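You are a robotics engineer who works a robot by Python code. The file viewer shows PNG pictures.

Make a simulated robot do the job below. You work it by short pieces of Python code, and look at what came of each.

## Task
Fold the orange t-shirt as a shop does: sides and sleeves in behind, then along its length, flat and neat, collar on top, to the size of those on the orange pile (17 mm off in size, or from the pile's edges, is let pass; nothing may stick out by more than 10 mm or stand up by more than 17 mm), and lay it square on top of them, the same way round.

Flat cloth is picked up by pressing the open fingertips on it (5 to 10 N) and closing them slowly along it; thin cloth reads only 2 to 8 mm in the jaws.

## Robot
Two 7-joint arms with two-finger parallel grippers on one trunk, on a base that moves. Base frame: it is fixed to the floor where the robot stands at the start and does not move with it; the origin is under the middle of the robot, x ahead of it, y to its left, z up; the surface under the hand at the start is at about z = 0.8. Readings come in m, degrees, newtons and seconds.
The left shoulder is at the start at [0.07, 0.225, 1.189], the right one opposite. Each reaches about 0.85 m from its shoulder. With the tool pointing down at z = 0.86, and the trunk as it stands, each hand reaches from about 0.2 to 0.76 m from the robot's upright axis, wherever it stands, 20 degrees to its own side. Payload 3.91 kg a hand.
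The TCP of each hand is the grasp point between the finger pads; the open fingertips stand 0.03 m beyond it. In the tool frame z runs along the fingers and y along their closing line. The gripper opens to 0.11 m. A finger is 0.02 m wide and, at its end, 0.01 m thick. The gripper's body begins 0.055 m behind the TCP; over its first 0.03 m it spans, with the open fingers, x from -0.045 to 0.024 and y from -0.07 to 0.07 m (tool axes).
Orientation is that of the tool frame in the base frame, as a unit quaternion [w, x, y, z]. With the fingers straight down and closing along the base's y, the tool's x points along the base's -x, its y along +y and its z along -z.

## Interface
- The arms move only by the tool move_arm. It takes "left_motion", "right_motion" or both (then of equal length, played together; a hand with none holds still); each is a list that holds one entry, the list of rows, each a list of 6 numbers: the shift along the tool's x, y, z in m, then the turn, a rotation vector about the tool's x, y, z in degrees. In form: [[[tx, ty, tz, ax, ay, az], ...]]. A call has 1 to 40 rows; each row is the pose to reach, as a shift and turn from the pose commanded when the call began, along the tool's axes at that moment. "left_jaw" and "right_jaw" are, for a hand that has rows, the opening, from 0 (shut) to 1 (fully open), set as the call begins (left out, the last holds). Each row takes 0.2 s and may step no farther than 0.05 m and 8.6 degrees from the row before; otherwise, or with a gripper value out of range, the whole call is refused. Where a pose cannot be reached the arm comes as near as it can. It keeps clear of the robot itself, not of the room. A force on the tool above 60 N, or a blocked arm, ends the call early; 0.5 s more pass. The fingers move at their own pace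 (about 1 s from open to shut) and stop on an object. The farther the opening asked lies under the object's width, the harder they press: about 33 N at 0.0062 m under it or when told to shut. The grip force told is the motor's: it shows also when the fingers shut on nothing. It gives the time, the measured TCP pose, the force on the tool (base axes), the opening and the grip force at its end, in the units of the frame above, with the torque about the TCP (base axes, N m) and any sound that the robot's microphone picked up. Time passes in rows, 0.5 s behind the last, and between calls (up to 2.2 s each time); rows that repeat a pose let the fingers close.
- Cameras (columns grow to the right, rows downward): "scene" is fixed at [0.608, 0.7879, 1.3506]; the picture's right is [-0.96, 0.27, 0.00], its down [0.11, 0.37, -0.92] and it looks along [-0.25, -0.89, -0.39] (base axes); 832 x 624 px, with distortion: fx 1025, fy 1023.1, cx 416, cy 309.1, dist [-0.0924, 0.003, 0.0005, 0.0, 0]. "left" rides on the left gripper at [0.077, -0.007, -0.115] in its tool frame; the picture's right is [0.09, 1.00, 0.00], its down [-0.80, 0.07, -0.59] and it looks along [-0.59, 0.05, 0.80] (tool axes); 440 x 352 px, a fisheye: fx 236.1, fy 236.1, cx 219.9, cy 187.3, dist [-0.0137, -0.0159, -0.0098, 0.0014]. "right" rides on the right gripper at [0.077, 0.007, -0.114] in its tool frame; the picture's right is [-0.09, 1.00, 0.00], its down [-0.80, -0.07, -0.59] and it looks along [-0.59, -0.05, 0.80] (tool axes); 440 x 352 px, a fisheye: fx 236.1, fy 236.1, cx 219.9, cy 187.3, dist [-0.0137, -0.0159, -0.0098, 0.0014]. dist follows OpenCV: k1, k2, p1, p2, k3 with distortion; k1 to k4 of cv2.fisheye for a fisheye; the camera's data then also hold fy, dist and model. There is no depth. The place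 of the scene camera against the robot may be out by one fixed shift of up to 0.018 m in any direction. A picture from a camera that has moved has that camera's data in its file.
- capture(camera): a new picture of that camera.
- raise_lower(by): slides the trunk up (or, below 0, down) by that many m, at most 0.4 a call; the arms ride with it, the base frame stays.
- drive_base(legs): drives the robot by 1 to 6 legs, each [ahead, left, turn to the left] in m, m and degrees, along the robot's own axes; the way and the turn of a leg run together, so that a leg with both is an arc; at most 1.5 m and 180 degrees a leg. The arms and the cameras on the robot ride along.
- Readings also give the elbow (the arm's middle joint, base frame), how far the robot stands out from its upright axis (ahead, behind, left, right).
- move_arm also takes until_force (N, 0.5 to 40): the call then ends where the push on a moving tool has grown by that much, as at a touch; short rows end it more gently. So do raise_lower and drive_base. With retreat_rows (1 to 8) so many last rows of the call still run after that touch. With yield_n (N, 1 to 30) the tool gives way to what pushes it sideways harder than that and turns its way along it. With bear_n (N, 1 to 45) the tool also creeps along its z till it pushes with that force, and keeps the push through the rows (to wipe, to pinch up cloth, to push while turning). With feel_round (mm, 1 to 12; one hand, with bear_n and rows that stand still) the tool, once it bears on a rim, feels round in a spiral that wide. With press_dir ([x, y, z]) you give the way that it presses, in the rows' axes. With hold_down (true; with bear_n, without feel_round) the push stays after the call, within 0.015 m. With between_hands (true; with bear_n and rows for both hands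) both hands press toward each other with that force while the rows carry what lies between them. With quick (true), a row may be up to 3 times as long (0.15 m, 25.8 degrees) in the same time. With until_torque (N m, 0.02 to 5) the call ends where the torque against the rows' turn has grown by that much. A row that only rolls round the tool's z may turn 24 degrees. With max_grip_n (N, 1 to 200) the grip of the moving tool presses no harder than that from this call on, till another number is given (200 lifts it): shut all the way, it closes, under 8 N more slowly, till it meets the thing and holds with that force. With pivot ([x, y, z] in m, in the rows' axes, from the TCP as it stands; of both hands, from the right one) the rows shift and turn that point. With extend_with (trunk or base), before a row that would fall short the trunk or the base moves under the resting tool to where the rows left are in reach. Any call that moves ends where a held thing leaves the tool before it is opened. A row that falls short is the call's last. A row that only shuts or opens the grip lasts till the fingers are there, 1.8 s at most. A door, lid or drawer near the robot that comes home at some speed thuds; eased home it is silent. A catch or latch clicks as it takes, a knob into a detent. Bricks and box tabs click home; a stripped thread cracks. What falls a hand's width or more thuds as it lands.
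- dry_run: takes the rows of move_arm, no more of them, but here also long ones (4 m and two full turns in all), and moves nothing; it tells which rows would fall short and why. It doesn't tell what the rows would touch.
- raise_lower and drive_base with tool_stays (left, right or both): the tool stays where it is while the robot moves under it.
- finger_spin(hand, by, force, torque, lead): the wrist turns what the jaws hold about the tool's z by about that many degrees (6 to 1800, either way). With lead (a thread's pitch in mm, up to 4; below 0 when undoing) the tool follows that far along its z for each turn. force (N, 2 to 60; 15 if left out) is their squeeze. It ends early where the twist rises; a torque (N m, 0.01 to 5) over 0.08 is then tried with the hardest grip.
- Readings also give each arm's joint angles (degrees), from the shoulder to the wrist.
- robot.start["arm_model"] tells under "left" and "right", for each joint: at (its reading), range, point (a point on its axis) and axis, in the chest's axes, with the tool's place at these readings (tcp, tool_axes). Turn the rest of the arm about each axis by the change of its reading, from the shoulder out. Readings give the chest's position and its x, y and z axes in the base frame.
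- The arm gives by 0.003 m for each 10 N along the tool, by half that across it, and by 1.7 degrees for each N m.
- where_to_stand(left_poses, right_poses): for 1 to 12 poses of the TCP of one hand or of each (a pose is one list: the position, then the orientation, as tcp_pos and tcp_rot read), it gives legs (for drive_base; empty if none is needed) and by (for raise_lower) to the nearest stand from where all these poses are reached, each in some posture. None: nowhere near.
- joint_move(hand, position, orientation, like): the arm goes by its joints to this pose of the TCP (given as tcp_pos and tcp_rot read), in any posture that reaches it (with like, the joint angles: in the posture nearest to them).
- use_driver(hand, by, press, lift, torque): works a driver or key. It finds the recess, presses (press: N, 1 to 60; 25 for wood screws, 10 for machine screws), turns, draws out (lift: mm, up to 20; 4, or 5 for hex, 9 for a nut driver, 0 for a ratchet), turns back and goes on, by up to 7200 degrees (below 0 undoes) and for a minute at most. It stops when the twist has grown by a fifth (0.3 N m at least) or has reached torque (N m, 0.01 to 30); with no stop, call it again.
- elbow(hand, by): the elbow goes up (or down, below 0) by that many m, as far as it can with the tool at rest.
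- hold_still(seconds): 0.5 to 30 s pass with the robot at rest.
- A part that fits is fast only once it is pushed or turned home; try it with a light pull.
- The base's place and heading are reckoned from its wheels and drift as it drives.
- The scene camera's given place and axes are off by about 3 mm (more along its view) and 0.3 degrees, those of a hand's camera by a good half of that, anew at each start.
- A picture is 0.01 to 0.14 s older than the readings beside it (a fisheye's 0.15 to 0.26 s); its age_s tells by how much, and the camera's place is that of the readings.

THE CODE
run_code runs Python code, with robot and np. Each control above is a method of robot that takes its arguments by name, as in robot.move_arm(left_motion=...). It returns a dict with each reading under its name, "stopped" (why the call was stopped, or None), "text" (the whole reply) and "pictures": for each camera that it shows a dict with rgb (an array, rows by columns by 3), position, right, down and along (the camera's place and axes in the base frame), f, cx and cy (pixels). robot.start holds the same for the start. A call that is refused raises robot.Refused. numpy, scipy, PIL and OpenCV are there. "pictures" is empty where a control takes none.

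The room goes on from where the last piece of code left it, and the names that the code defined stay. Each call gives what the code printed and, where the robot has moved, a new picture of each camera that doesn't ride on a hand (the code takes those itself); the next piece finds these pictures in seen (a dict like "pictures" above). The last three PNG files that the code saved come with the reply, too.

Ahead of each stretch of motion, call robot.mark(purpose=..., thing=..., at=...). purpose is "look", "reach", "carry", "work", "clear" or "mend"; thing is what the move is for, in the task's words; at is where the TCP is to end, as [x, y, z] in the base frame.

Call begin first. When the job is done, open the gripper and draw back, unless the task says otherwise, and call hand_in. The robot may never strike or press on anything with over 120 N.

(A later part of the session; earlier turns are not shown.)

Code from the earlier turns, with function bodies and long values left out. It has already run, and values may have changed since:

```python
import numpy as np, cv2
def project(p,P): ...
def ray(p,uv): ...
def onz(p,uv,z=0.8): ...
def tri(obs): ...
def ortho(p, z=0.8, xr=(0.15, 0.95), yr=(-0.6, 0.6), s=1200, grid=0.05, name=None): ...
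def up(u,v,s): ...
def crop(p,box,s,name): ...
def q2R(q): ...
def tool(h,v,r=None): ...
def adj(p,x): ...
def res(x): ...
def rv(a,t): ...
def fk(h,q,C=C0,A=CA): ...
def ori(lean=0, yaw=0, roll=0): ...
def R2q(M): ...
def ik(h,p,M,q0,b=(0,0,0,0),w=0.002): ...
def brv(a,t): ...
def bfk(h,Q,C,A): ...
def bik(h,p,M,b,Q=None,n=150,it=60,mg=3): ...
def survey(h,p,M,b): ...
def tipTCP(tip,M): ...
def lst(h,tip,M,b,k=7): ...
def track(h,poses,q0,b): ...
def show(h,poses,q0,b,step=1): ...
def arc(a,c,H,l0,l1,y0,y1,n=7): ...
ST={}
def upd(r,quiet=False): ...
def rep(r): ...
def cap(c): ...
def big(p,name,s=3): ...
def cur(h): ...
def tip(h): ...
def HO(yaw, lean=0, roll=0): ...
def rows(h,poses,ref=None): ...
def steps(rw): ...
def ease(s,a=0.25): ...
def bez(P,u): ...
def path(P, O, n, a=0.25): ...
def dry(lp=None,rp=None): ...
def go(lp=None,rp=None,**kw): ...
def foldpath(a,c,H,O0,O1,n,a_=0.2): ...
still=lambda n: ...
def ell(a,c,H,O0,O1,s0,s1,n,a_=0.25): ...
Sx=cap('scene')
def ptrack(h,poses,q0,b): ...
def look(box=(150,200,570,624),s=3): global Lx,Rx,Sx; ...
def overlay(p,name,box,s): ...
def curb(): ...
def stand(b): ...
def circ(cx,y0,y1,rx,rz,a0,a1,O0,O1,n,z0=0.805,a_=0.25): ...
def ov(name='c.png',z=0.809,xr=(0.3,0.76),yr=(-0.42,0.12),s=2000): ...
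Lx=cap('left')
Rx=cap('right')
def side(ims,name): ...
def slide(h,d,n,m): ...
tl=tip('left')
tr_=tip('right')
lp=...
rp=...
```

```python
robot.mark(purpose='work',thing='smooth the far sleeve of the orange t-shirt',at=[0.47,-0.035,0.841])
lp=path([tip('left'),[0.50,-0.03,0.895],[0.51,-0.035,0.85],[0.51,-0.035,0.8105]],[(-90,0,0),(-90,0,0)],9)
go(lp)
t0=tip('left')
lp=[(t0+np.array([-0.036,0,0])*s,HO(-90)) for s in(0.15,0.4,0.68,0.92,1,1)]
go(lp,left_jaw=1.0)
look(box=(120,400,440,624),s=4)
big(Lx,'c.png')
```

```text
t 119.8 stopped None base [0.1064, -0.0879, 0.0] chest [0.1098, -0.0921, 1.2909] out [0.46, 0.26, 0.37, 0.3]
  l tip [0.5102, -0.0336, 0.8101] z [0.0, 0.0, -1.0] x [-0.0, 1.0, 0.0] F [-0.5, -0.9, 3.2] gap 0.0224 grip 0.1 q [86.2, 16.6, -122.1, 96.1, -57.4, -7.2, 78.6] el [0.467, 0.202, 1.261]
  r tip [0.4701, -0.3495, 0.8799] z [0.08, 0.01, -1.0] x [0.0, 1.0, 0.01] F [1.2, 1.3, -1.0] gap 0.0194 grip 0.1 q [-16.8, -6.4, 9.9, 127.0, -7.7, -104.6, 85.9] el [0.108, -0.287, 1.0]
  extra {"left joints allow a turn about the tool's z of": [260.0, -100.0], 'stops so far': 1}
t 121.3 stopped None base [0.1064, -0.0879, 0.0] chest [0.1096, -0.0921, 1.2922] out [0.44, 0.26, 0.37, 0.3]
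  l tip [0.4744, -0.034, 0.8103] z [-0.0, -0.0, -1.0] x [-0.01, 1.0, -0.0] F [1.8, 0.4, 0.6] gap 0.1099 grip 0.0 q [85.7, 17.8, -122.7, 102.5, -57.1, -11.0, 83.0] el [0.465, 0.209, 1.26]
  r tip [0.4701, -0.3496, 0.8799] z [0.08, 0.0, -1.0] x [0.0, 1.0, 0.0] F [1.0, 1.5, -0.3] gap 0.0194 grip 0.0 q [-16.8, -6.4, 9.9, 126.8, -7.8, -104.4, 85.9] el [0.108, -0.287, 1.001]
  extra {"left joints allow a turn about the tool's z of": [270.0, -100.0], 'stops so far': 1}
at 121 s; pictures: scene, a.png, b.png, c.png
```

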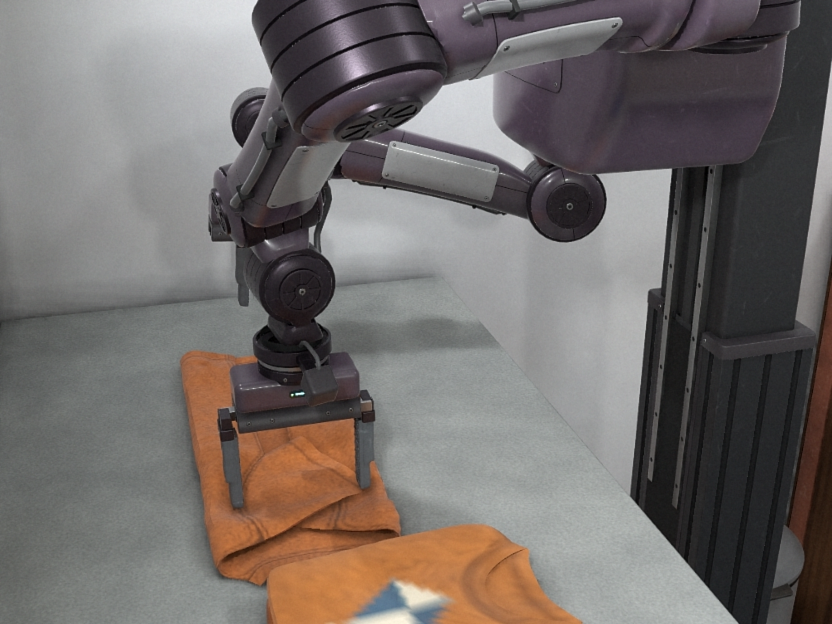

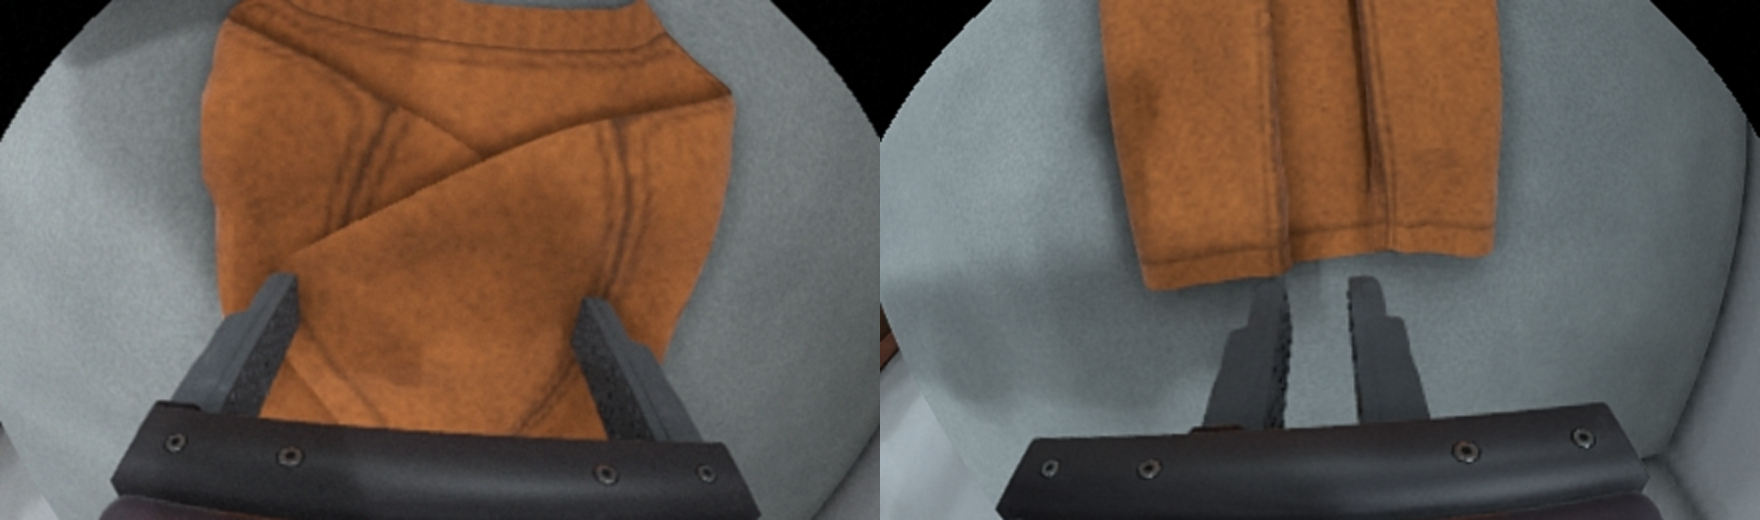

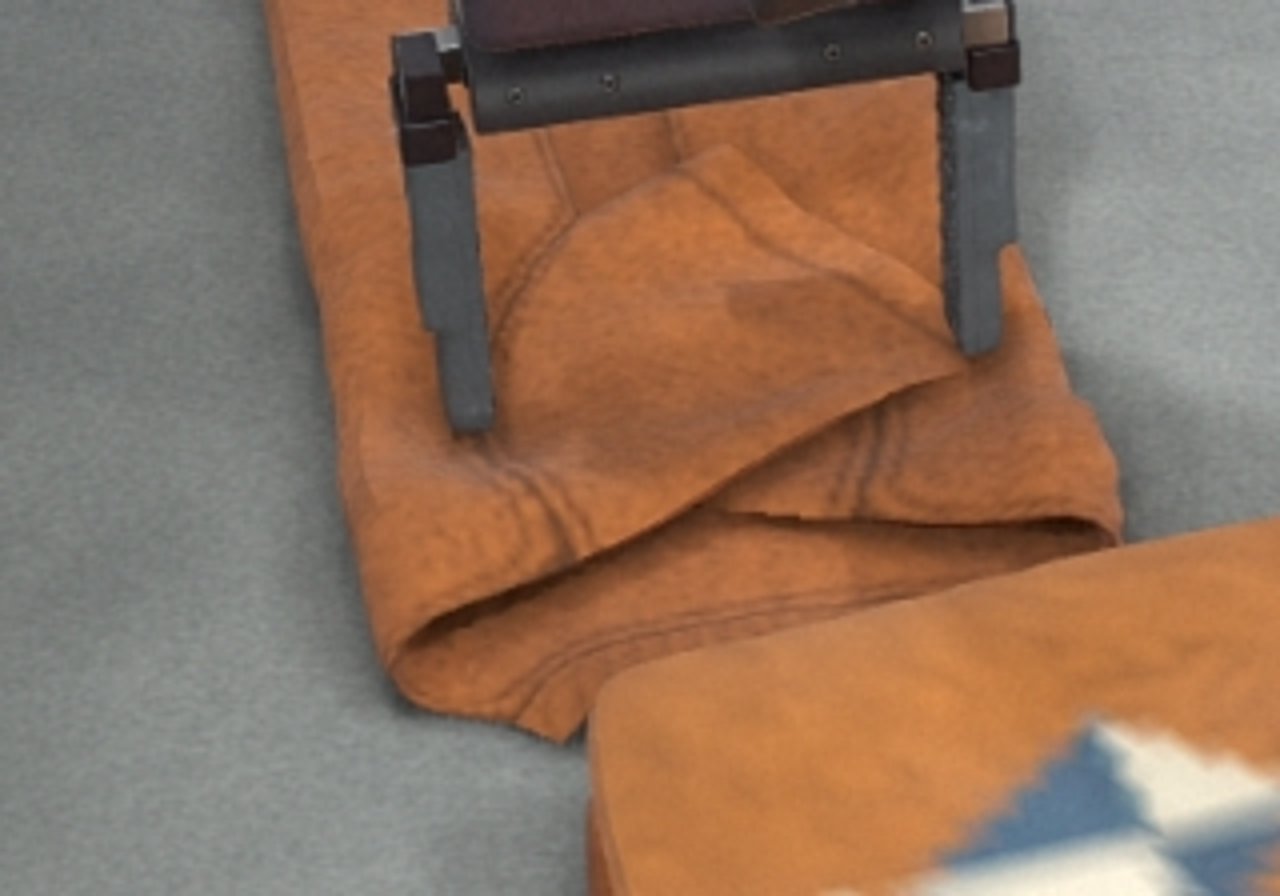

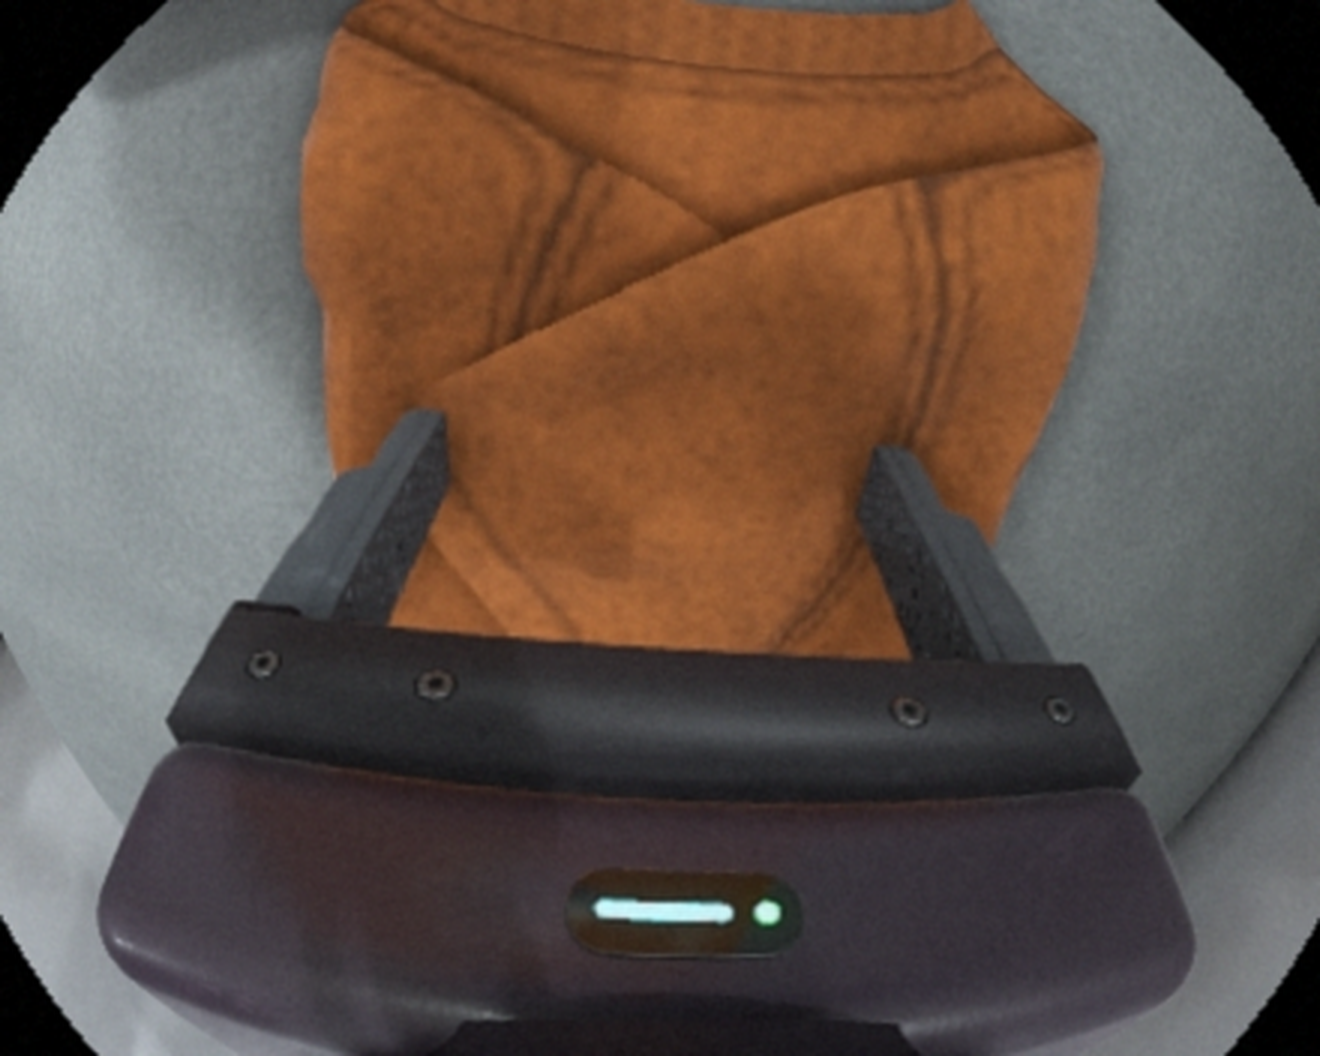

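```python
def Rz(a): return rv([0,0,1],np.radians(a))
c0=np.array([0.478,-0.137,0]);c1=np.array([0.50,-0.10,0])
def spin(t,yaw,s):
    c=bez([c0,c0+[0.005,-0.03,0],c1+[0,-0.03,0],c1],s)
    return (c+Rz(-90*s)@(np.array(t)-c0),HO(yaw-90*s))
b=curb();b=(b[0],b[1],b[2],b[3]+0.06);C,A=stand(b)
tR=[0.477,-0.30,0.806]
rp=path([tip('right')+[0,0,0.06],[0.60,-0.34,0.93],[0.55,-0.30,0.90],[0.477,-0.30,0.835]],[(270,0,5),(360,55,0),(450,0,0)],30)
def showp(h,poses,q0,b,step=4):
    C,A=stand(b);tr=ptrack(h,poses,q0,b)
    for (q,e),(t,M) in list(zip(tr,poses))[::step]+[(tr[-1],poses[-1])]: print('  ',h[0],np.round(t,3).tolist(),q.astype(int).tolist(),np.round(fk(h,q,C,A)[2][3],2).tolist(),round(e,4))
    return tr[-1][0]
q=showp('right',rp,ST['right_joint angles'],b)
qR2=showp('right',[spin(tR,450,s) for s in np.linspace(0,1,13)],q,b,3)
qL2=showp('left',[spin(tip('left'),-90,s) for s in np.linspace(0,1,13)],ST['left_joint angles'],b,3)
for s in np.linspace(0,0.6,7): print(round(s,1),[np.round(spin(p,0,s)[0][:2],3).tolist() for p in([.421,.087,0],[.528,.087,0],[.398,.07,0])])
```

```text
r [0.471, -0.349, 0.94] [-16, -5, 9, 126, -8, -104, 86] [0.11, -0.29, 1.06] 0.0
   r [0.496, -0.347, 0.937] [-13, 2, 2, 122, -13, -103, 86] [0.13, -0.33, 1.06] 0.0
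   r [0.534, -0.339, 0.929] [-10, 15, -6, 119, -23, -94, 81] [0.14, -0.39, 1.06] 0.0
   r [0.55, -0.327, 0.916] [-14, 23, -5, 119, -35, -74, 68] [0.13, -0.44, 1.08] 0.0
   r [0.544, -0.315, 0.898] [-13, 24, 2, 114, -59, -57, 55] [0.14, -0.44, 1.08] 0.0
   r [0.522, -0.306, 0.875] [-2, 29, -2, 105, -80, -47, 44] [0.18, -0.47, 1.09] 0.0
   r [0.493, -0.301, 0.849] [16, 44, -35, 100, -80, -39, 39] [0.26, -0.52, 1.14] 0.0
   r [0.478, -0.3, 0.836] [26, 45, -51, 99, -80, -41, 36] [0.29, -0.52, 1.16] 0.0
   r [0.477, -0.3, 0.835] [26, 45, -52, 99, -80, -41, 36] [0.29, -0.52, 1.16] 0.0
   r [0.477, -0.3, 0.806] [25, 44, -53, 95, -74, -42, 30] [0.29, -0.51, 1.15] 0.0
   r [0.42, -0.298, 0.806] [15, 48, -51, 105, -72, -46, 55] [0.25, -0.53, 1.15] 0.0
   r [0.375, -0.256, 0.806] [9, 43, -50, 110, -74, -54, 83] [0.23, -0.51, 1.13] 0.0
   r [0.346, -0.184, 0.806] [14, 32, -61, 108, -81, -61, 120] [0.25, -0.47, 1.1] 0.0
   r [0.337, -0.099, 0.806] [34, 18, -86, 99, -81, -53, 164] [0.35, -0.39, 1.11] 0.0
   r [0.337, -0.099, 0.806] [34, 18, -86, 99, -81, -53, 164] [0.35, -0.39, 1.11] 0.0
   l [0.474, -0.034, 0.81] [78, 14, -126, 93, -51, -13, 77] [0.46, 0.19, 1.28] 0.0
   l [0.52, -0.052, 0.81] [81, 7, -130, 83, -48, -4, 55] [0.47, 0.16, 1.3] 0.0
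   l [0.561, -0.066, 0.81] [83, 0, -135, 73, -44, 5, 33] [0.48, 0.12, 1.3] 0.0
   l [0.591, -0.08, 0.81] [84, -6, -141, 65, -40, 13, 12] [0.47, 0.09, 1.31] 0.0
   l [0.603, -0.096, 0.81] [84, -10, -143, 59, -39, 18, -8] [0.47, 0.07, 1.31] 0.0
   l [0.603, -0.096, 0.81] [84, -10, -143, 59, -39, 18, -8] [0.47, 0.07, 1.31] 0.0
0.0 [[0.421, 0.087], [0.528, 0.087], [0.398, 0.07]]
0.1 [[0.459, 0.086], [0.564, 0.069], [0.433, 0.073]]
0.2 [[0.497, 0.083], [0.599, 0.05], [0.47, 0.074]]
0.3 [[0.536, 0.078], [0.631, 0.029], [0.508, 0.073]]
0.4 [[0.573, 0.069], [0.66, 0.006], [0.545, 0.069]]
0.5 [[0.609, 0.058], [0.685, -0.018], [0.581, 0.062]]
0.6 [[0.641, 0.043], [0.704, -0.043], [0.614, 0.052]]
at 121 s; pictures: none, as the robot has not moved
```

```python
look(); ov(xr=(0.15,0.82),yr=(-0.6,0.45),s=1200)
```

```text
at 121 s; pictures: a.png, b.png, c.png
```

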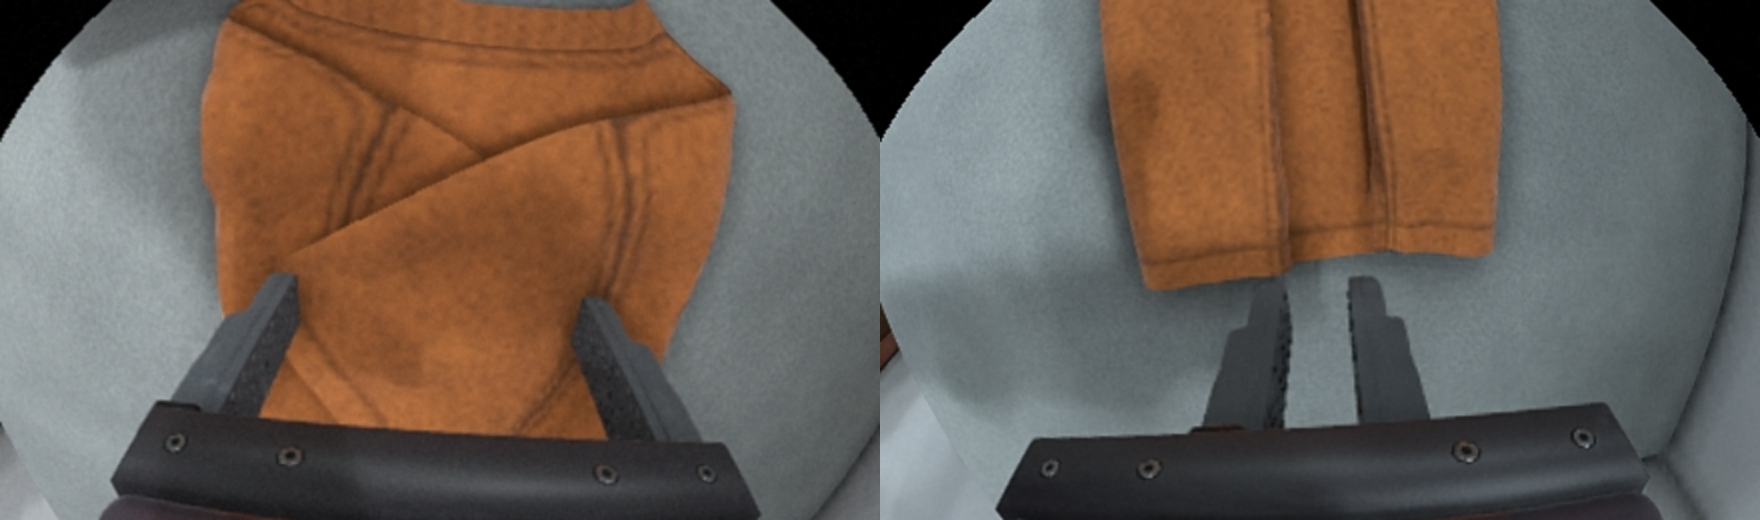

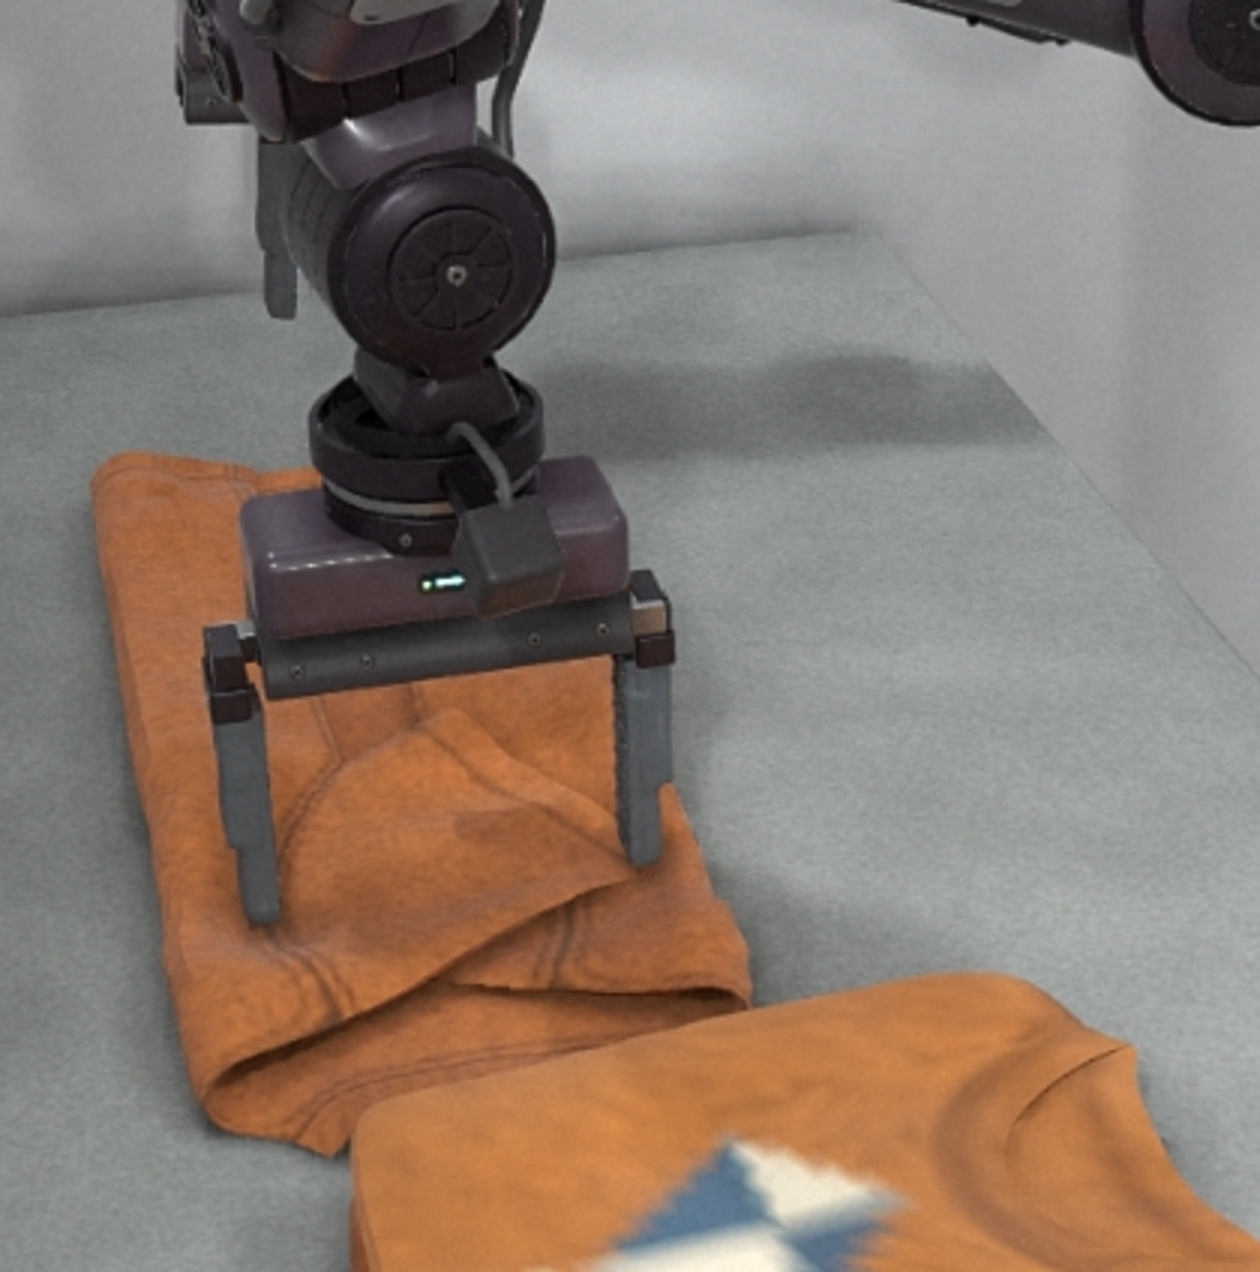

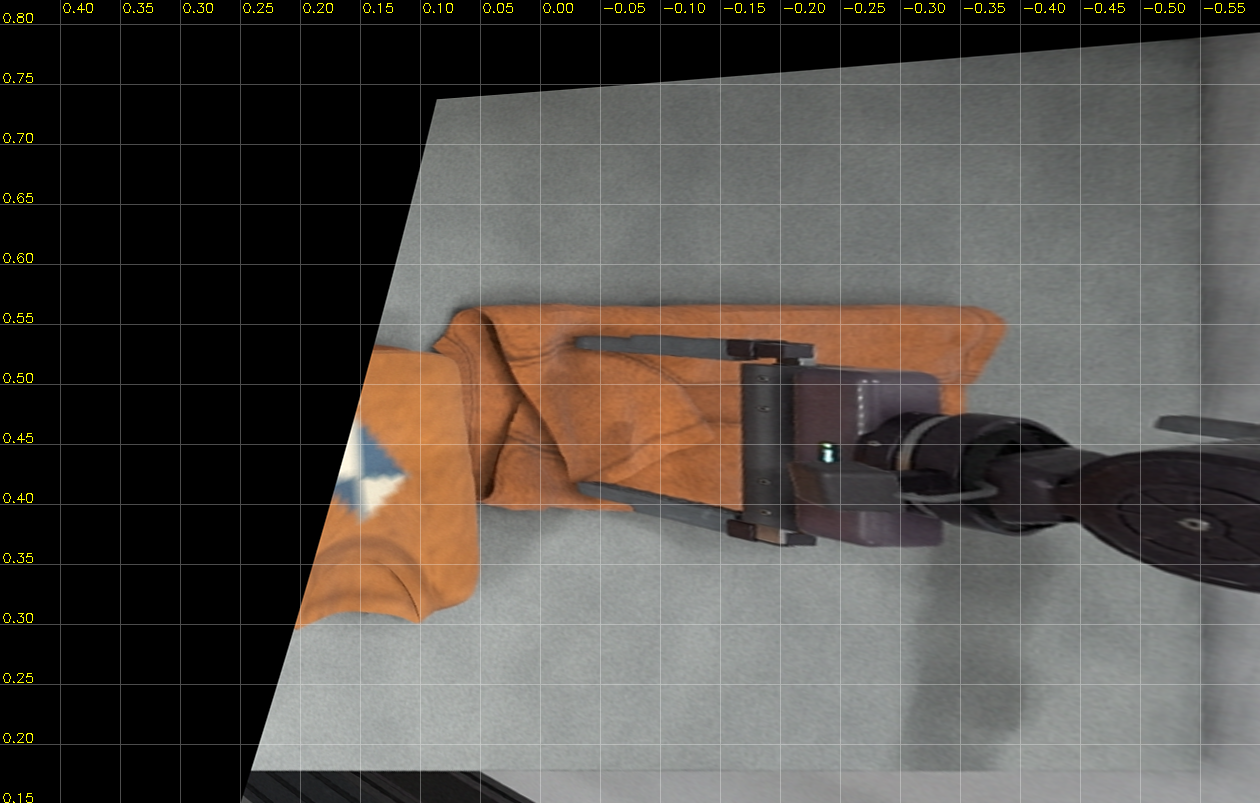

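```python
b0=curb();print(b0)
qR=np.array(ST['right_joint angles']);qL=np.array(ST['left_joint angles'])
for b in [(0.106,-0.088,0,0.10),(0.05,-0.04,0,0.10),(0.02,-0.04,0,0.06)]:
    lst('right',(0.48,-0.255,0.85),HO(540),b)
```

```text
(0.1064, -0.0879, 0.0, np.float64(0.10260000000000002))
right (0.48, -0.255, 0.85) (0.106, -0.088, 0, 0.1) 221
    -23 [0.16, -0.22, 1.01] [-8, -19, 10, 114, -57, -111, -138]
    0 [0.14, -0.33, 0.99] [-11, 2, -11, 117, 0, -105, -168]
    25 [0.2, -0.42, 1.01] [2, 22, -38, 113, 60, -111, 160]
    91 [0.38, -0.52, 1.19] [62, 45, -86, 111, -80, -23, -27]
    100 [0.39, -0.52, 1.22] [73, 45, -100, 112, -73, -18, -24]
    125 [0.43, -0.48, 1.32] [99, 34, -132, 114, -52, -7, -15]
right (0.48, -0.255, 0.85) (0.05, -0.04, 0, 0.1) 216
    -21 [0.16, -0.18, 1.0] [4, -18, 21, 104, -58, -111, -144]
    7 [0.14, -0.3, 0.99] [0, 6, -11, 108, 23, -107, 168]
    92 [0.31, -0.48, 1.19] [61, 48, -80, 100, -80, -20, -41]
    100 [0.32, -0.48, 1.22] [71, 48, -94, 101, -74, -15, -38]
    125 [0.36, -0.45, 1.31] [98, 40, -129, 104, -54, -2, -28]
right (0.48, -0.255, 0.85) (0.02, -0.04, 0, 0.06) 93
    98 [0.3, -0.47, 1.19] [74, 46, -89, 98, -80, -11, -39]
    100 [0.31, -0.47, 1.2] [76, 46, -91, 98, -80, -10, -39]
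    125 [0.33, -0.45, 1.29] [102, 39, -128, 102, -58, 3, -29]
at 121 s; pictures: none, as the robot has not moved
```

```python
c0=np.array([0.478,-0.137,0.]);c1=np.array([0.44,-0.07,0.])
def spin(t,yaw,s):
    c=np.array([c0[0]+(c1[0]-c0[0])*s, c0[1]-0.012*np.sin(np.pi*s)+(c1[1]-c0[1])*s**3,0])
    return (c+Rz(-90*s)@(np.array(t)-c0),HO(yaw-90*s))
for b in [(0.02,0.02,0,0.06),(0.0,0.03,0,0.04)]:
    print('==',b)
    lst('right',(0.48,-0.255,0.85),HO(540),b)
    Q,E,_,_=bik('right',tipTCP((0.48,-0.255,0.85),HO(540)),HO(540),b,Q=np.array([[90,42,-115,100,-62,0,-30.]]))
    q1=Q[0];C,A=stand(b)
    for s in np.linspace(0,1,9):
        p,M,P=fk('right',qR*(1-s)+q1*s,C,A);print('  jm',round(s,2),p.round(2),'z',M[:,2].round(2),'elb',P[3].round(2))
    showp('right',[spin((0.48,-0.255,0.804),540,s) for s in np.linspace(0,1,21)],q1,b,5)
    showp('left',[spin((0.474,-0.034,0.808),-90,s) for s in np.linspace(0,1,21)],qL,b,5)
```

```text
== (0.02, 0.02, 0, 0.06)
right (0.48, -0.255, 0.85) (0.02, 0.02, 0, 0.06) 161
    98 [0.27, -0.44, 1.19] [71, 54, -85, 97, -80, -11, -48]
    100 [0.27, -0.44, 1.2] [73, 55, -87, 97, -80, -10, -48]
    125 [0.3, -0.42, 1.29] [105, 47, -131, 101, -58, 4, -38]
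    141 [0.32, -0.39, 1.34] [-62, 142, 28, 104, -43, 11, -30]
  jm 0.0 [ 0.38 -0.24  0.87] z [ 0.09  0.   -1.  ] elb [ 0.02 -0.18  0.96]
  jm 0.12 [ 0.5  -0.15  0.95] z [ 0.49  0.04 -0.87] elb [ 0.1  -0.21  0.95]
  jm 0.25 [ 0.56 -0.04  1.03] z [ 0.72  0.21 -0.66] elb [ 0.17 -0.24  0.96]
  jm 0.38 [0.55 0.06 1.06] z [ 0.74  0.42 -0.51] elb [ 0.23 -0.28  0.99]
  jm 0.5 [0.52 0.11 1.04] z [ 0.63  0.57 -0.53] elb [ 0.28 -0.31  1.04]
  jm 0.62 [0.5  0.09 0.97] z [ 0.48  0.56 -0.67] elb [ 0.31 -0.34  1.1 ]
  jm 0.75 [0.5  0.01 0.91] z [ 0.34  0.4  -0.85] elb [ 0.33 -0.38  1.16]
  jm 0.88 [ 0.5  -0.12  0.88] z [ 0.19  0.18 -0.97] elb [ 0.32 -0.41  1.21]
  jm 1.0 [ 0.48 -0.26  0.88] z [-0. -0. -1.] elb [ 0.29 -0.43  1.26]
   r [0.48, -0.255, 0.804] [90, 49, -120, 96, -60, -2, -43] [0.3, -0.43, 1.24] 0.0
   r [0.425, -0.254, 0.804] [88, 56, -119, 107, -61, -9, -18] [0.27, -0.45, 1.24] 0.0
   r [0.377, -0.225, 0.804] [85, 58, -117, 117, -62, -15, 10] [0.26, -0.46, 1.23] 0.0
   r [0.341, -0.164, 0.804] [81, 49, -114, 122, -66, -20, 47] [0.3, -0.43, 1.21] 0.0
   r [0.322, -0.072, 0.804] [76, 30, -108, 119, -72, -22, 87] [0.35, -0.35, 1.18] 0.0
   r [0.322, -0.072, 0.804] [76, 30, -108, 119, -72, -22, 87] [0.35, -0.35, 1.18] 0.0
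   l [0.474, -0.034, 0.808] [87, -2, -116, 74, -63, 4, 78] [0.39, 0.21, 1.23] 0.0
   l [0.504, -0.048, 0.808] [89, -8, -122, 65, -60, 12, 54] [0.39, 0.18, 1.24] 0.0
   l [0.529, -0.065, 0.808] [90, -15, -129, 55, -56, 21, 32] [0.38, 0.14, 1.24] 0.0
   l [0.543, -0.074, 0.808] [89, -20, -134, 48, -53, 27, 10] [0.37, 0.12, 1.23] 0.0
   l [0.543, -0.066, 0.808] [92, -19, -136, 52, -50, 28, -9] [0.37, 0.13, 1.24] 0.0
   l [0.543, -0.066, 0.808] [92, -19, -136, 52, -50, 28, -9] [0.37, 0.13, 1.24] 0.0
== (0.0, 0.03, 0, 0.04)
right (0.48, -0.255, 0.85) (0.0, 0.03, 0, 0.04) 164
    101 [0.26, -0.43, 1.19] [78, 54, -90, 94, -80, -7, -50]
    125 [0.28, -0.41, 1.28] [106, 47, -129, 98, -61, 6, -41]
    138 [0.29, -0.38, 1.32] [-62, 140, 32, 100, -48, 13, -34]
  jm 0.0 [ 0.36 -0.23  0.85] z [ 0.09  0.   -1.  ] elb [ 0.   -0.17  0.94]
  jm 0.12 [ 0.49 -0.14  0.93] z [ 0.49  0.04 -0.87] elb [ 0.08 -0.2   0.93]
  jm 0.25 [ 0.54 -0.03  1.01] z [ 0.73  0.22 -0.65] elb [ 0.15 -0.23  0.94]
  jm 0.38 [0.53 0.07 1.04] z [ 0.74  0.43 -0.51] elb [ 0.22 -0.27  0.97]
  jm 0.5 [0.51 0.12 1.02] z [ 0.63  0.57 -0.53] elb [ 0.27 -0.3   1.02]
  jm 0.62 [0.49 0.1  0.95] z [ 0.48  0.56 -0.68] elb [ 0.3  -0.33  1.08]
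  jm 0.75 [0.5  0.01 0.89] z [ 0.34  0.39 -0.86] elb [ 0.31 -0.36  1.14]
  jm 0.88 [ 0.5  -0.12  0.87] z [ 0.19  0.17 -0.97] elb [ 0.3  -0.39  1.2 ]
  jm 1.0 [ 0.48 -0.26  0.88] z [-0. -0. -1.] elb [ 0.27 -0.42  1.25]
   r [0.48, -0.255, 0.804] [93, 48, -120, 93, -62, 0, -45] [0.28, -0.41, 1.23] 0.0
   r [0.425, -0.254, 0.804] [91, 56, -118, 105, -63, -5, -20] [0.25, -0.44, 1.23] 0.0
   r [0.377, -0.225, 0.804] [89, 58, -116, 115, -65, -11, 9] [0.24, -0.45, 1.22] 0.0
   r [0.341, -0.164, 0.804] [85, 51, -113, 121, -68, -16, 45] [0.27, -0.42, 1.2] 0.0
   r [0.322, -0.072, 0.804] [80, 32, -108, 119, -73, -18, 85] [0.33, -0.35, 1.18] 0.0
   r [0.322, -0.072, 0.804] [80, 32, -108, 119, -73, -18, 85] [0.33, -0.35, 1.18] 0.0
   l [0.474, -0.034, 0.808] [89, -4, -115, 70, -65, 7, 76] [0.37, 0.21, 1.22] 0.0
   l [0.504, -0.048, 0.808] [90, -11, -122, 59, -61, 16, 52] [0.36, 0.17, 1.22] 0.0
   l [0.529, -0.065, 0.808] [91, -19, -130, 48, -57, 27, 30] [0.35, 0.14, 1.22] 0.0
   l [0.543, -0.074, 0.808] [79, -20, -106, 30, -73, 5, -14] [0.34, 0.13, 1.17] 0.0053
   l [0.543, -0.066, 0.808] [81, -20, -111, 31, -72, 11, -35] [0.34, 0.13, 1.18] 0.0017
   l [0.543, -0.066, 0.808] [81, -20, -111, 31, -72, 11, -35] [0.34, 0.13, 1.18] 0.0017
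at 121 s; pictures: none, as the robot has not moved
```

```python
def dry2(lp,rp):
    r=robot.dry_run(left_motion=rows('left',lp),right_motion=rows('right',rp));return r['text']
import itertools
for sp,a,b in [(0.16,0,0),(0.14,0,0),(0.14,4,4),(0.14,7,7),(0.13,7,7),(0.13,10,10),(0.14,0,12),(0.14,12,0)]:
    lp=[((0.474,-0.034,0.86),HO(-90,a)),((0.474,-0.034,0.86),HO(-90,a))]
    rp=[((0.474,-0.25,0.86),HO(270,-b)),((0.474,-0.034-sp,0.86),HO(270,-b))]
    print(sp,a,b,dry2(lp,rp)[:420].replace('\n',' | '))
```

```text
0.16 0 0 every row is in reach
0.14 0 0 every row is in reach
0.14 4 4 every row is in reach
0.14 7 7 every row is in reach
0.13 7 7 every row is in reach
0.13 10 10 every row is in reach
0.14 0 12 every row is in reach
0.14 12 0 every row is in reach
at 121 s; pictures: scene
```

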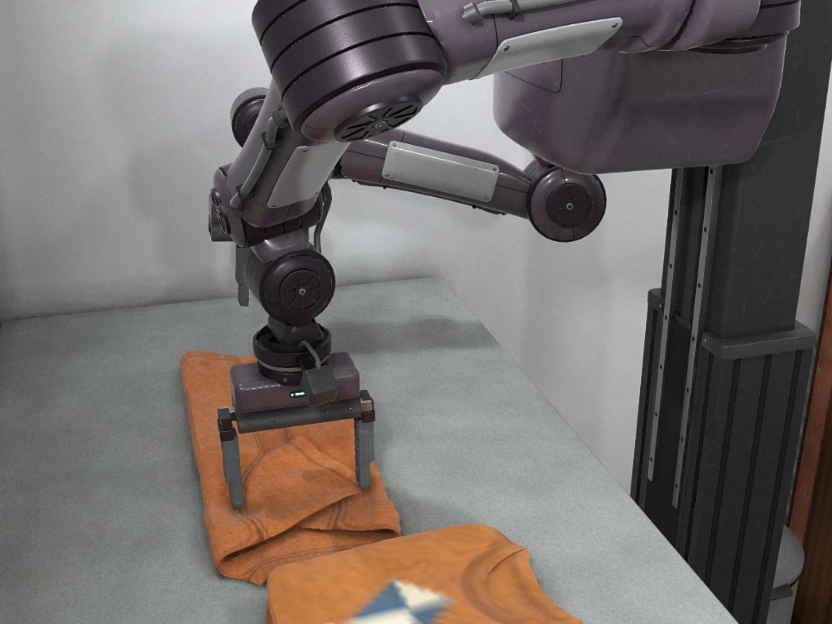

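```python
for sp,a,b in [(0.13,0,0),(0.12,0,0),(0.11,0,0),(0.10,0,0),(0.08,0,0),(0.04,0,0)]:
    lp=[((0.474,-0.034,0.86),HO(-90,a)),((0.474,-0.034,0.86),HO(-90,a))]
    rp=[((0.474,-0.25,0.86),HO(270,-b)),((0.474,-0.034-sp,0.86),HO(270,-b))]
    print(sp,a,b,dry2(lp,rp)[:420].replace('\n',' | '))
    r=robot.dry_run(right_motion=rows('right',[((0.474,-0.25,0.81),HO(270,-b)),((0.474,-0.034-sp,0.81),HO(270,-b))]));print('    only R:',r['text'][:300].replace('\n',' | '))
```

```text
0.13 0 0 every row is in reach
    only R: every row is in reach
0.12 0 0 right hand would fall short: row 2 (row 2: the arm would meet the other arm; short by 0.008 m and 0.0 degrees; the last pose is in reach with the trunk moved by 0.1 m; with extend_with the robot looks for a place from which the rows are in reach)
    only R: right hand would fall short: row 2 (row 2: the arm would meet the other arm; short by 0.006 m and 0.0 degrees; the last pose is in reach with the trunk moved by 0.05 m; with extend_with the robot looks for a place from which the rows are in reach)
0.11 0 0 right hand would fall short: row 2 (row 2: the arm would meet the other arm; short by 0.018 m and 0.0 degrees; the last pose is in reach with the trunk moved by 0.1 m; with extend_with the robot looks for a place from which the rows are in reach)
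    only R: right hand would fall short: row 2 (row 2: the arm would meet the other arm; short by 0.016 m and 0.0 degrees; the last pose is in reach with the trunk moved by 0.05 m; with extend_with the robot looks for a place from which the rows are in reach)
0.1 0 0 right hand would fall short: row 2 (row 2: the arm would meet the other arm; short by 0.028 m and 0.0 degrees; the last pose is in reach with the trunk moved by 0.1 m; with extend_with the robot looks for a place from which the rows are in reach)
    only R: right hand would fall short: row 2 (row 2: the arm would meet the other arm; short by 0.025 m and 0.0 degrees; the last pose is in reach with the trunk moved by 0.05 m; with extend_with the robot looks for a place from which the rows are in reach)
0.08 0 0 right hand would fall short: row 2 (row 2: the arm would meet the other arm; short by 0.047 m and 0.0 degrees; the last pose is in reach with the trunk moved by -0.2 m; with extend_with the robot looks for a place from which the rows are in reach)
    only R: right hand would fall short: row 2 (row 2: the arm would meet the other arm; short by 0.045 m and 0.0 degrees; the last pose is in reach with the trunk moved by -0.25 m; with extend_with the robot looks for a place from which the rows are in reach)
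0.04 0 0 right hand would fall short: row 2 (row 2: the arm would meet the other arm; short by 0.088 m and 0.0 degrees; the last pose is in reach with the trunk moved by -0.3 m; with extend_with the robot looks for a place from which the rows are in reach)
    only R: right hand would fall short: row 2 (row 2: the arm would meet the other arm; short by 0.087 m and 0.0 degrees; the last pose is in reach with the trunk moved by -0.35 m; with extend_with the robot looks for a place from which the rows are in reach)
at 121 s; pictures: scene
```

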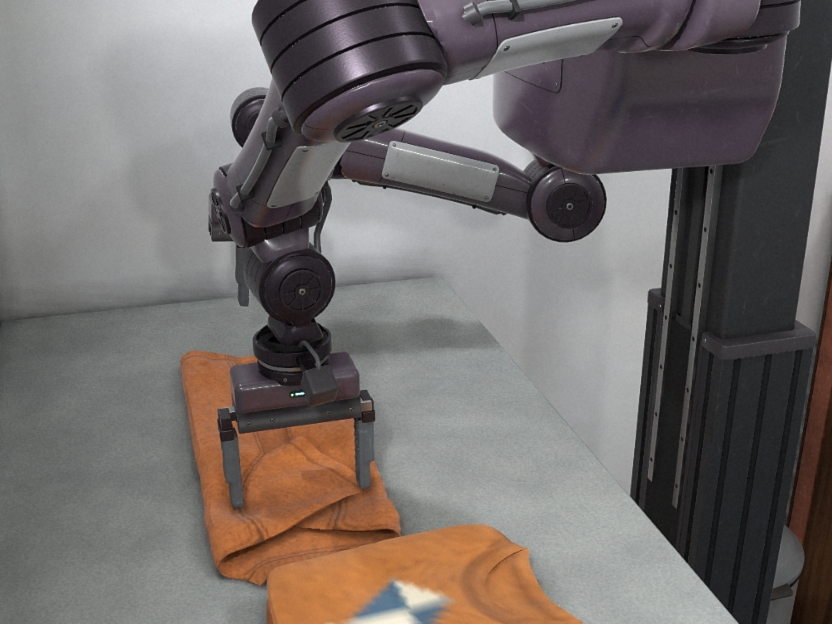

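```python
c1=np.array([0.44,-0.11,0.])
for b in [(0.03,-0.04,0,0.12),(0.02,-0.06,0,0.10)]:
  print('==',b)
  for y0 in (305,):
    showp('right',[spin((0.478,-0.26,0.804),y0,s) for s in np.linspace(0,1,21)],qR,b,5)
  showp('left',[spin((0.474,-0.034,0.808),-90,s) for s in np.linspace(0,1,21)],qL,b,5)
  print(' fold')
  for h,y,yaw,ln,q in(('right',-0.177,270,-3,qR),('left',-0.043,-90,3,qL)):
    P=ell((0.235,y,0.803),(0.64,y,0.825),0.15,(yaw,ln,0),(yaw,ln,-15),0,1,20,a_=0.01)
    showp(h,[((0.235,y,0.803),HO(yaw,ln,0))]+P,q,b,4)
```

```text
== (0.03, -0.04, 0, 0.12)
   r [0.478, -0.26, 0.804] [0, -1, 3, 95, -17, -95, 69] [0.12, -0.26, 1.01] 0.0
   r [0.421, -0.259, 0.804] [-11, 0, 0, 106, -8, -95, 85] [0.06, -0.27, 1.01] 0.0
   r [0.372, -0.233, 0.804] [-20, 3, -8, 114, 2, -93, 106] [0.02, -0.28, 1.02] 0.0
   r [0.336, -0.181, 0.804] [-22, 11, -23, 117, 14, -92, 133] [0.01, -0.32, 1.03] 0.0
   r [0.317, -0.11, 0.804] [-13, 15, -43, 114, 25, -93, 164] [0.05, -0.34, 1.02] 0.0
   r [0.317, -0.11, 0.804] [-13, 15, -43, 114, 25, -93, 164] [0.05, -0.34, 1.02] 0.0
   l [0.474, -0.034, 0.808] [82, 5, -121, 78, -56, -1, 74] [0.4, 0.19, 1.26] 0.0
   l [0.504, -0.048, 0.808] [84, 0, -126, 70, -53, 6, 52] [0.4, 0.16, 1.27] 0.0
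   l [0.529, -0.07, 0.808] [85, -8, -133, 61, -49, 15, 31] [0.39, 0.12, 1.27] 0.0
   l [0.543, -0.091, 0.808] [86, -15, -140, 54, -45, 22, 13] [0.39, 0.09, 1.27] 0.0
   l [0.543, -0.106, 0.808] [86, -19, -143, 51, -42, 26, -5] [0.38, 0.07, 1.27] 0.0
   l [0.543, -0.106, 0.808] [86, -19, -143, 51, -42, 26, -5] [0.38, 0.07, 1.27] 0.0
 fold
   r [0.235, -0.177, 0.803] [-43, 16, -18, 128, -7, -81, 122] [-0.08, -0.35, 1.08] 0.0
   r [0.273, -0.177, 0.892] [-35, 4, -15, 137, -8, -104, 113] [-0.06, -0.29, 1.05] 0.0
   r [0.374, -0.177, 0.953] [-15, 7, -19, 131, 14, -112, 98] [0.04, -0.3, 1.02] 0.0392
   r [0.501, -0.177, 0.96] [8, 0, -14, 106, 14, -112, 91] [0.17, -0.26, 1.02] 0.0512
   r [0.602, -0.177, 0.91] [36, -7, -2, 63, 0, -111, 97] [0.29, -0.23, 1.08] 0.0
   r [0.64, -0.177, 0.825] [56, -7, 0, 16, 0, -87, 96] [0.36, -0.23, 1.16] 0.0
   r [0.64, -0.177, 0.825] [56, -7, 0, 16, 0, -87, 96] [0.36, -0.23, 1.16] 0.0
   l [0.235, -0.043, 0.803] [73, 5, -124, 113, -59, -29, 104] [0.39, 0.19, 1.21] 0.0
   l [0.273, -0.043, 0.892] [84, 11, -113, 121, -67, -14, 107] [0.4, 0.22, 1.27] 0.0
   l [0.374, -0.043, 0.953] [93, 16, -106, 110, -71, 4, 92] [0.39, 0.25, 1.32] 0.0
   l [0.501, -0.043, 0.96] [95, 9, -109, 78, -72, 18, 69] [0.4, 0.21, 1.33] 0.0
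   l [0.602, -0.043, 0.91] [84, -19, -143, 20, -67, 55, 48] [0.38, 0.07, 1.27] 0.0
   l [0.64, -0.043, 0.825] [74, -18, -144, 13, -55, 59, 56] [0.37, 0.07, 1.22] 0.0682
   l [0.64, -0.043, 0.825] [74, -18, -144, 13, -55, 59, 56] [0.37, 0.07, 1.22] 0.0682
== (0.02, -0.06, 0, 0.1)
   r [0.478, -0.26, 0.804] [1, -2, 0, 96, -17, -98, 71] [0.12, -0.28, 0.99] 0.0
   r [0.421, -0.259, 0.804] [-9, 0, -2, 107, -8, -98, 88] [0.06, -0.28, 0.99] 0.0
   r [0.372, -0.233, 0.804] [-17, 3, -11, 115, 0, -97, 110] [0.02, -0.31, 1.0] 0.0
   r [0.336, -0.181, 0.804] [-18, 11, -26, 118, 11, -96, 139] [0.01, -0.34, 1.0] 0.0
   r [0.317, -0.11, 0.804] [-9, 14, -46, 114, 23, -98, 168] [0.06, -0.35, 1.0] 0.0
   r [0.317, -0.11, 0.804] [-9, 14, -46, 114, 23, -98, 168] [0.06, -0.35, 1.0] 0.0
   l [0.474, -0.034, 0.808] [85, 9, -121, 82, -57, 0, 73] [0.39, 0.19, 1.26] 0.0
   l [0.504, -0.048, 0.808] [87, 3, -126, 73, -54, 7, 51] [0.39, 0.16, 1.26] 0.0
   l [0.529, -0.07, 0.808] [88, -4, -131, 64, -50, 15, 30] [0.39, 0.12, 1.27] 0.0
   l [0.543, -0.091, 0.808] [89, -11, -138, 58, -46, 22, 11] [0.38, 0.09, 1.27] 0.0
   l [0.543, -0.106, 0.808] [90, -15, -143, 57, -40, 27, -5] [0.38, 0.07, 1.28] 0.0
   l [0.543, -0.106, 0.808] [90, -15, -143, 57, -40, 27, -5] [0.38, 0.07, 1.28] 0.0
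 fold
   r [0.235, -0.177, 0.803] [-38, 16, -22, 130, -10, -87, 128] [-0.08, -0.37, 1.05] 0.0
   r [0.273, -0.177, 0.892] [-30, 3, -19, 137, -10, -109, 118] [-0.05, -0.3, 1.02] 0.0
   r [0.374, -0.177, 0.953] [-17, -7, -11, 131, -14, -112, 112] [0.02, -0.25, 1.0] 0.0499
   r [0.501, -0.177, 0.96] [9, -11, -4, 105, -14, -112, 109] [0.16, -0.23, 1.0] 0.0589
   r [0.602, -0.177, 0.91] [39, -9, -3, 61, 0, -112, 99] [0.3, -0.24, 1.07] 0.0037
   r [0.64, -0.177, 0.825] [63, -8, 1, 6, 0, -84, 97] [0.37, -0.24, 1.17] 0.0014
   r [0.64, -0.177, 0.825] [63, -8, 1, 6, 0, -84, 97] [0.37, -0.24, 1.17] 0.0014
   l [0.235, -0.043, 0.803] [77, 10, -123, 118, -59, -28, 104] [0.38, 0.2, 1.21] 0.0
   l [0.273, -0.043, 0.892] [88, 16, -112, 125, -68, -11, 106] [0.39, 0.23, 1.27] 0.0
   l [0.374, -0.043, 0.953] [97, 20, -106, 112, -71, 7, 90] [0.38, 0.25, 1.32] 0.0
   l [0.501, -0.043, 0.96] [98, 11, -110, 79, -73, 21, 68] [0.39, 0.2, 1.33] 0.0
   l [0.602, -0.043, 0.91] [87, -17, -142, 22, -69, 56, 46] [0.37, 0.06, 1.26] 0.0
   l [0.64, -0.043, 0.825] [88, -7, -144, 41, -35, 50, 75] [0.39, 0.11, 1.26] 0.0608
   l [0.64, -0.043, 0.825] [88, -7, -144, 41, -35, 50, 75] [0.39, 0.11, 1.26] 0.0608
at 121 s; pictures: none, as the robot has not moved
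```

```python
robot.mark(purpose='reach',thing='orange t-shirt (hem half, to turn it lengthwise)',at=[0.478,-0.26,0.835])
r=upd(robot.drive_base(legs=[[-0.083,0.040,0]],tool_stays='left'))
print(curb(),tip('left'),tip('right'))
rp=path([tip('right'),(0.46,-0.27,0.87),(0.478,-0.262,0.85),(0.478,-0.262,0.815)],[(270,0,5),(295,0,0),(305,0,0),(305,0,0)],8)
dry(rp=rp)
S=np.linspace(0,1,13)[1:]
print(dry2([(tip('left'),HO(-90))]*2+[spin((0.474,-0.034,0.808),-90,s) for s in S],[rp[3],rp[-1]]+[spin((0.478,-0.262,0.804),305,s) for s in S]))
```

```text
t 123.8 stopped None base [0.0265, -0.0524, 0.1] chest [0.0366, -0.0602, 1.293] out [0.52, 0.26, 0.32, 0.3]
  l tip [0.4759, -0.0357, 0.8107] z [-0.0, -0.01, -1.0] x [-0.01, 1.0, -0.01] F [-0.7, -1.9, 0.0] gap 0.1101 grip 0.0 q [85.5, 9.3, -120.6, 83.9, -57.7, -1.4, 75.9] el [0.392, 0.205, 1.259]
  r tip [0.3891, -0.3103, 0.8806] z [0.08, 0.0, -1.0] x [0.0, 1.0, 0.0] F [0.4, 1.3, 0.0] gap 0.0194 grip 0.0 q [-18.3, -5.9, 8.7, 128.5, -7.9, -104.3, 87.3] el [0.019, -0.248, 1.003]
  extra {'stops so far': 1}
(0.0265, -0.0524, 0.1, np.float64(0.10339999999999994)) [ 0.47591562 -0.03566997  0.8107006 ] [ 0.38910102 -0.3102746   0.8806047 ]
steps R (np.float64(0.028), np.float64(9.0))
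every row is in reach
every row is in reach
at 124 s; pictures: scene
```

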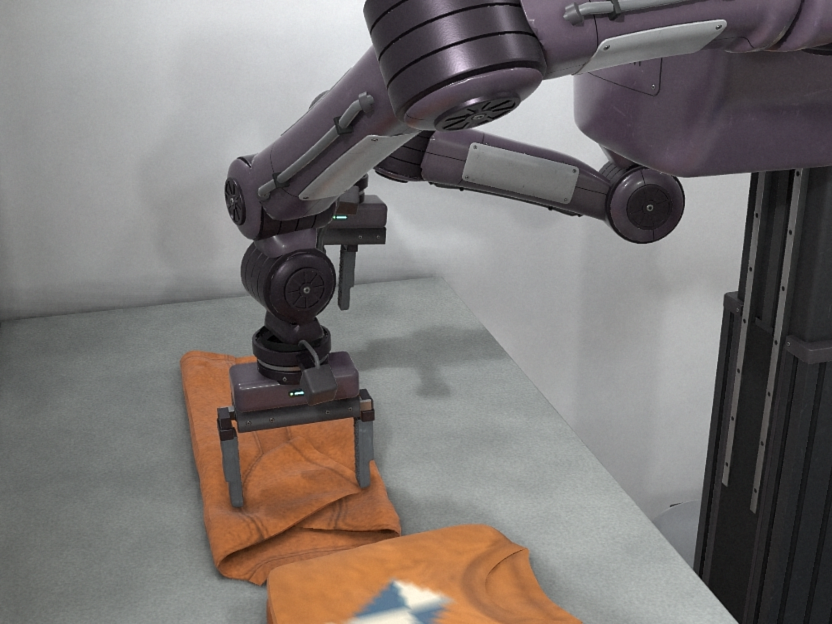

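```python
rp=path([tip('right'),(0.46,-0.28,0.875),(0.478,-0.272,0.85),(0.478,-0.272,0.809)],[(270,0,5),(292,0,0),(305,0,0),(305,0,0)],10)
print(dry2([(tip('left'),HO(-90))]*2+[spin(tip('left'),-90,s) for s in S],[rp[3],rp[-1]]+[spin((0.478,-0.272,0.804),305,s) for s in S]))
go(rp=rp,right_jaw=1.0)
robot.mark(purpose='work',thing='orange t-shirt (press on it and turn it lengthwise on the table)',at=[0.305,-0.11,0.834])
r=upd(robot.move_arm(left_motion=still(5),right_motion=still(5),bear_n=6))
look();L0,R0,S0=Lx,Rx,Sx
```

```text
every row is in reach
t 126.8 stopped None base [0.0243, -0.0523, 0.1] chest [0.0371, -0.0609, 1.293] out [0.52, 0.26, 0.32, 0.29]
  l tip [0.4755, -0.0362, 0.8111] z [-0.0, -0.0, -1.0] x [-0.01, 1.0, -0.0] F [-0.7, -1.4, 0.0] gap 0.1101 grip 0.1 q [85.6, 9.3, -120.6, 84.2, -57.8, -1.5, 76.0] el [0.392, 0.204, 1.259]
  r tip [0.4771, -0.27, 0.809] z [0.0, 0.01, -1.0] x [-0.57, 0.82, 0.0] F [0.6, 0.4, 0.3] gap 0.1094 grip 0.2 q [-0.7, -2.6, 3.0, 100.6, -16.5, -99.4, 68.2] el [0.111, -0.265, 0.992]
  extra {"right joints allow a turn about the tool's z of": [170.0, -50.0], 'stops so far': 1}
t 128.1 stopped None base [0.0243, -0.0523, 0.1] chest [0.0355, -0.0608, 1.2932] out [0.52, 0.26, 0.32, 0.29]
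  l tip [0.4758, -0.0364, 0.8063] z [0.0, -0.01, -1.0] x [-0.01, 1.0, -0.01] F [-0.4, -0.4, 5.4] gap 0.1101 grip 0.0 q [84.9, 9.0, -120.8, 83.3, -57.3, -1.8, 75.6] el [0.391, 0.203, 1.256]
  r tip [0.4775, -0.2704, 0.8047] z [0.0, 0.0, -1.0] x [-0.57, 0.82, 0.0] F [-0.4, 0.5, 6.9] gap 0.1094 grip 0.3 q [-0.5, -2.2, 2.7, 99.6, -16.3, -98.7, 68.3] el [0.112, -0.2659, 0.993]
  extra {'left_mean force': [-0.28, -1.13, 2.25], 'right_mean force': [0.31, 0.91, 3.51], "left joints allow a turn about the tool's z of": [260.0, -110.0], "right joints allow a turn about the tool's z of": [170.0, -50.0], 'stops so far': 1}
at 128 s; pictures: scene, a.png, b.png
```

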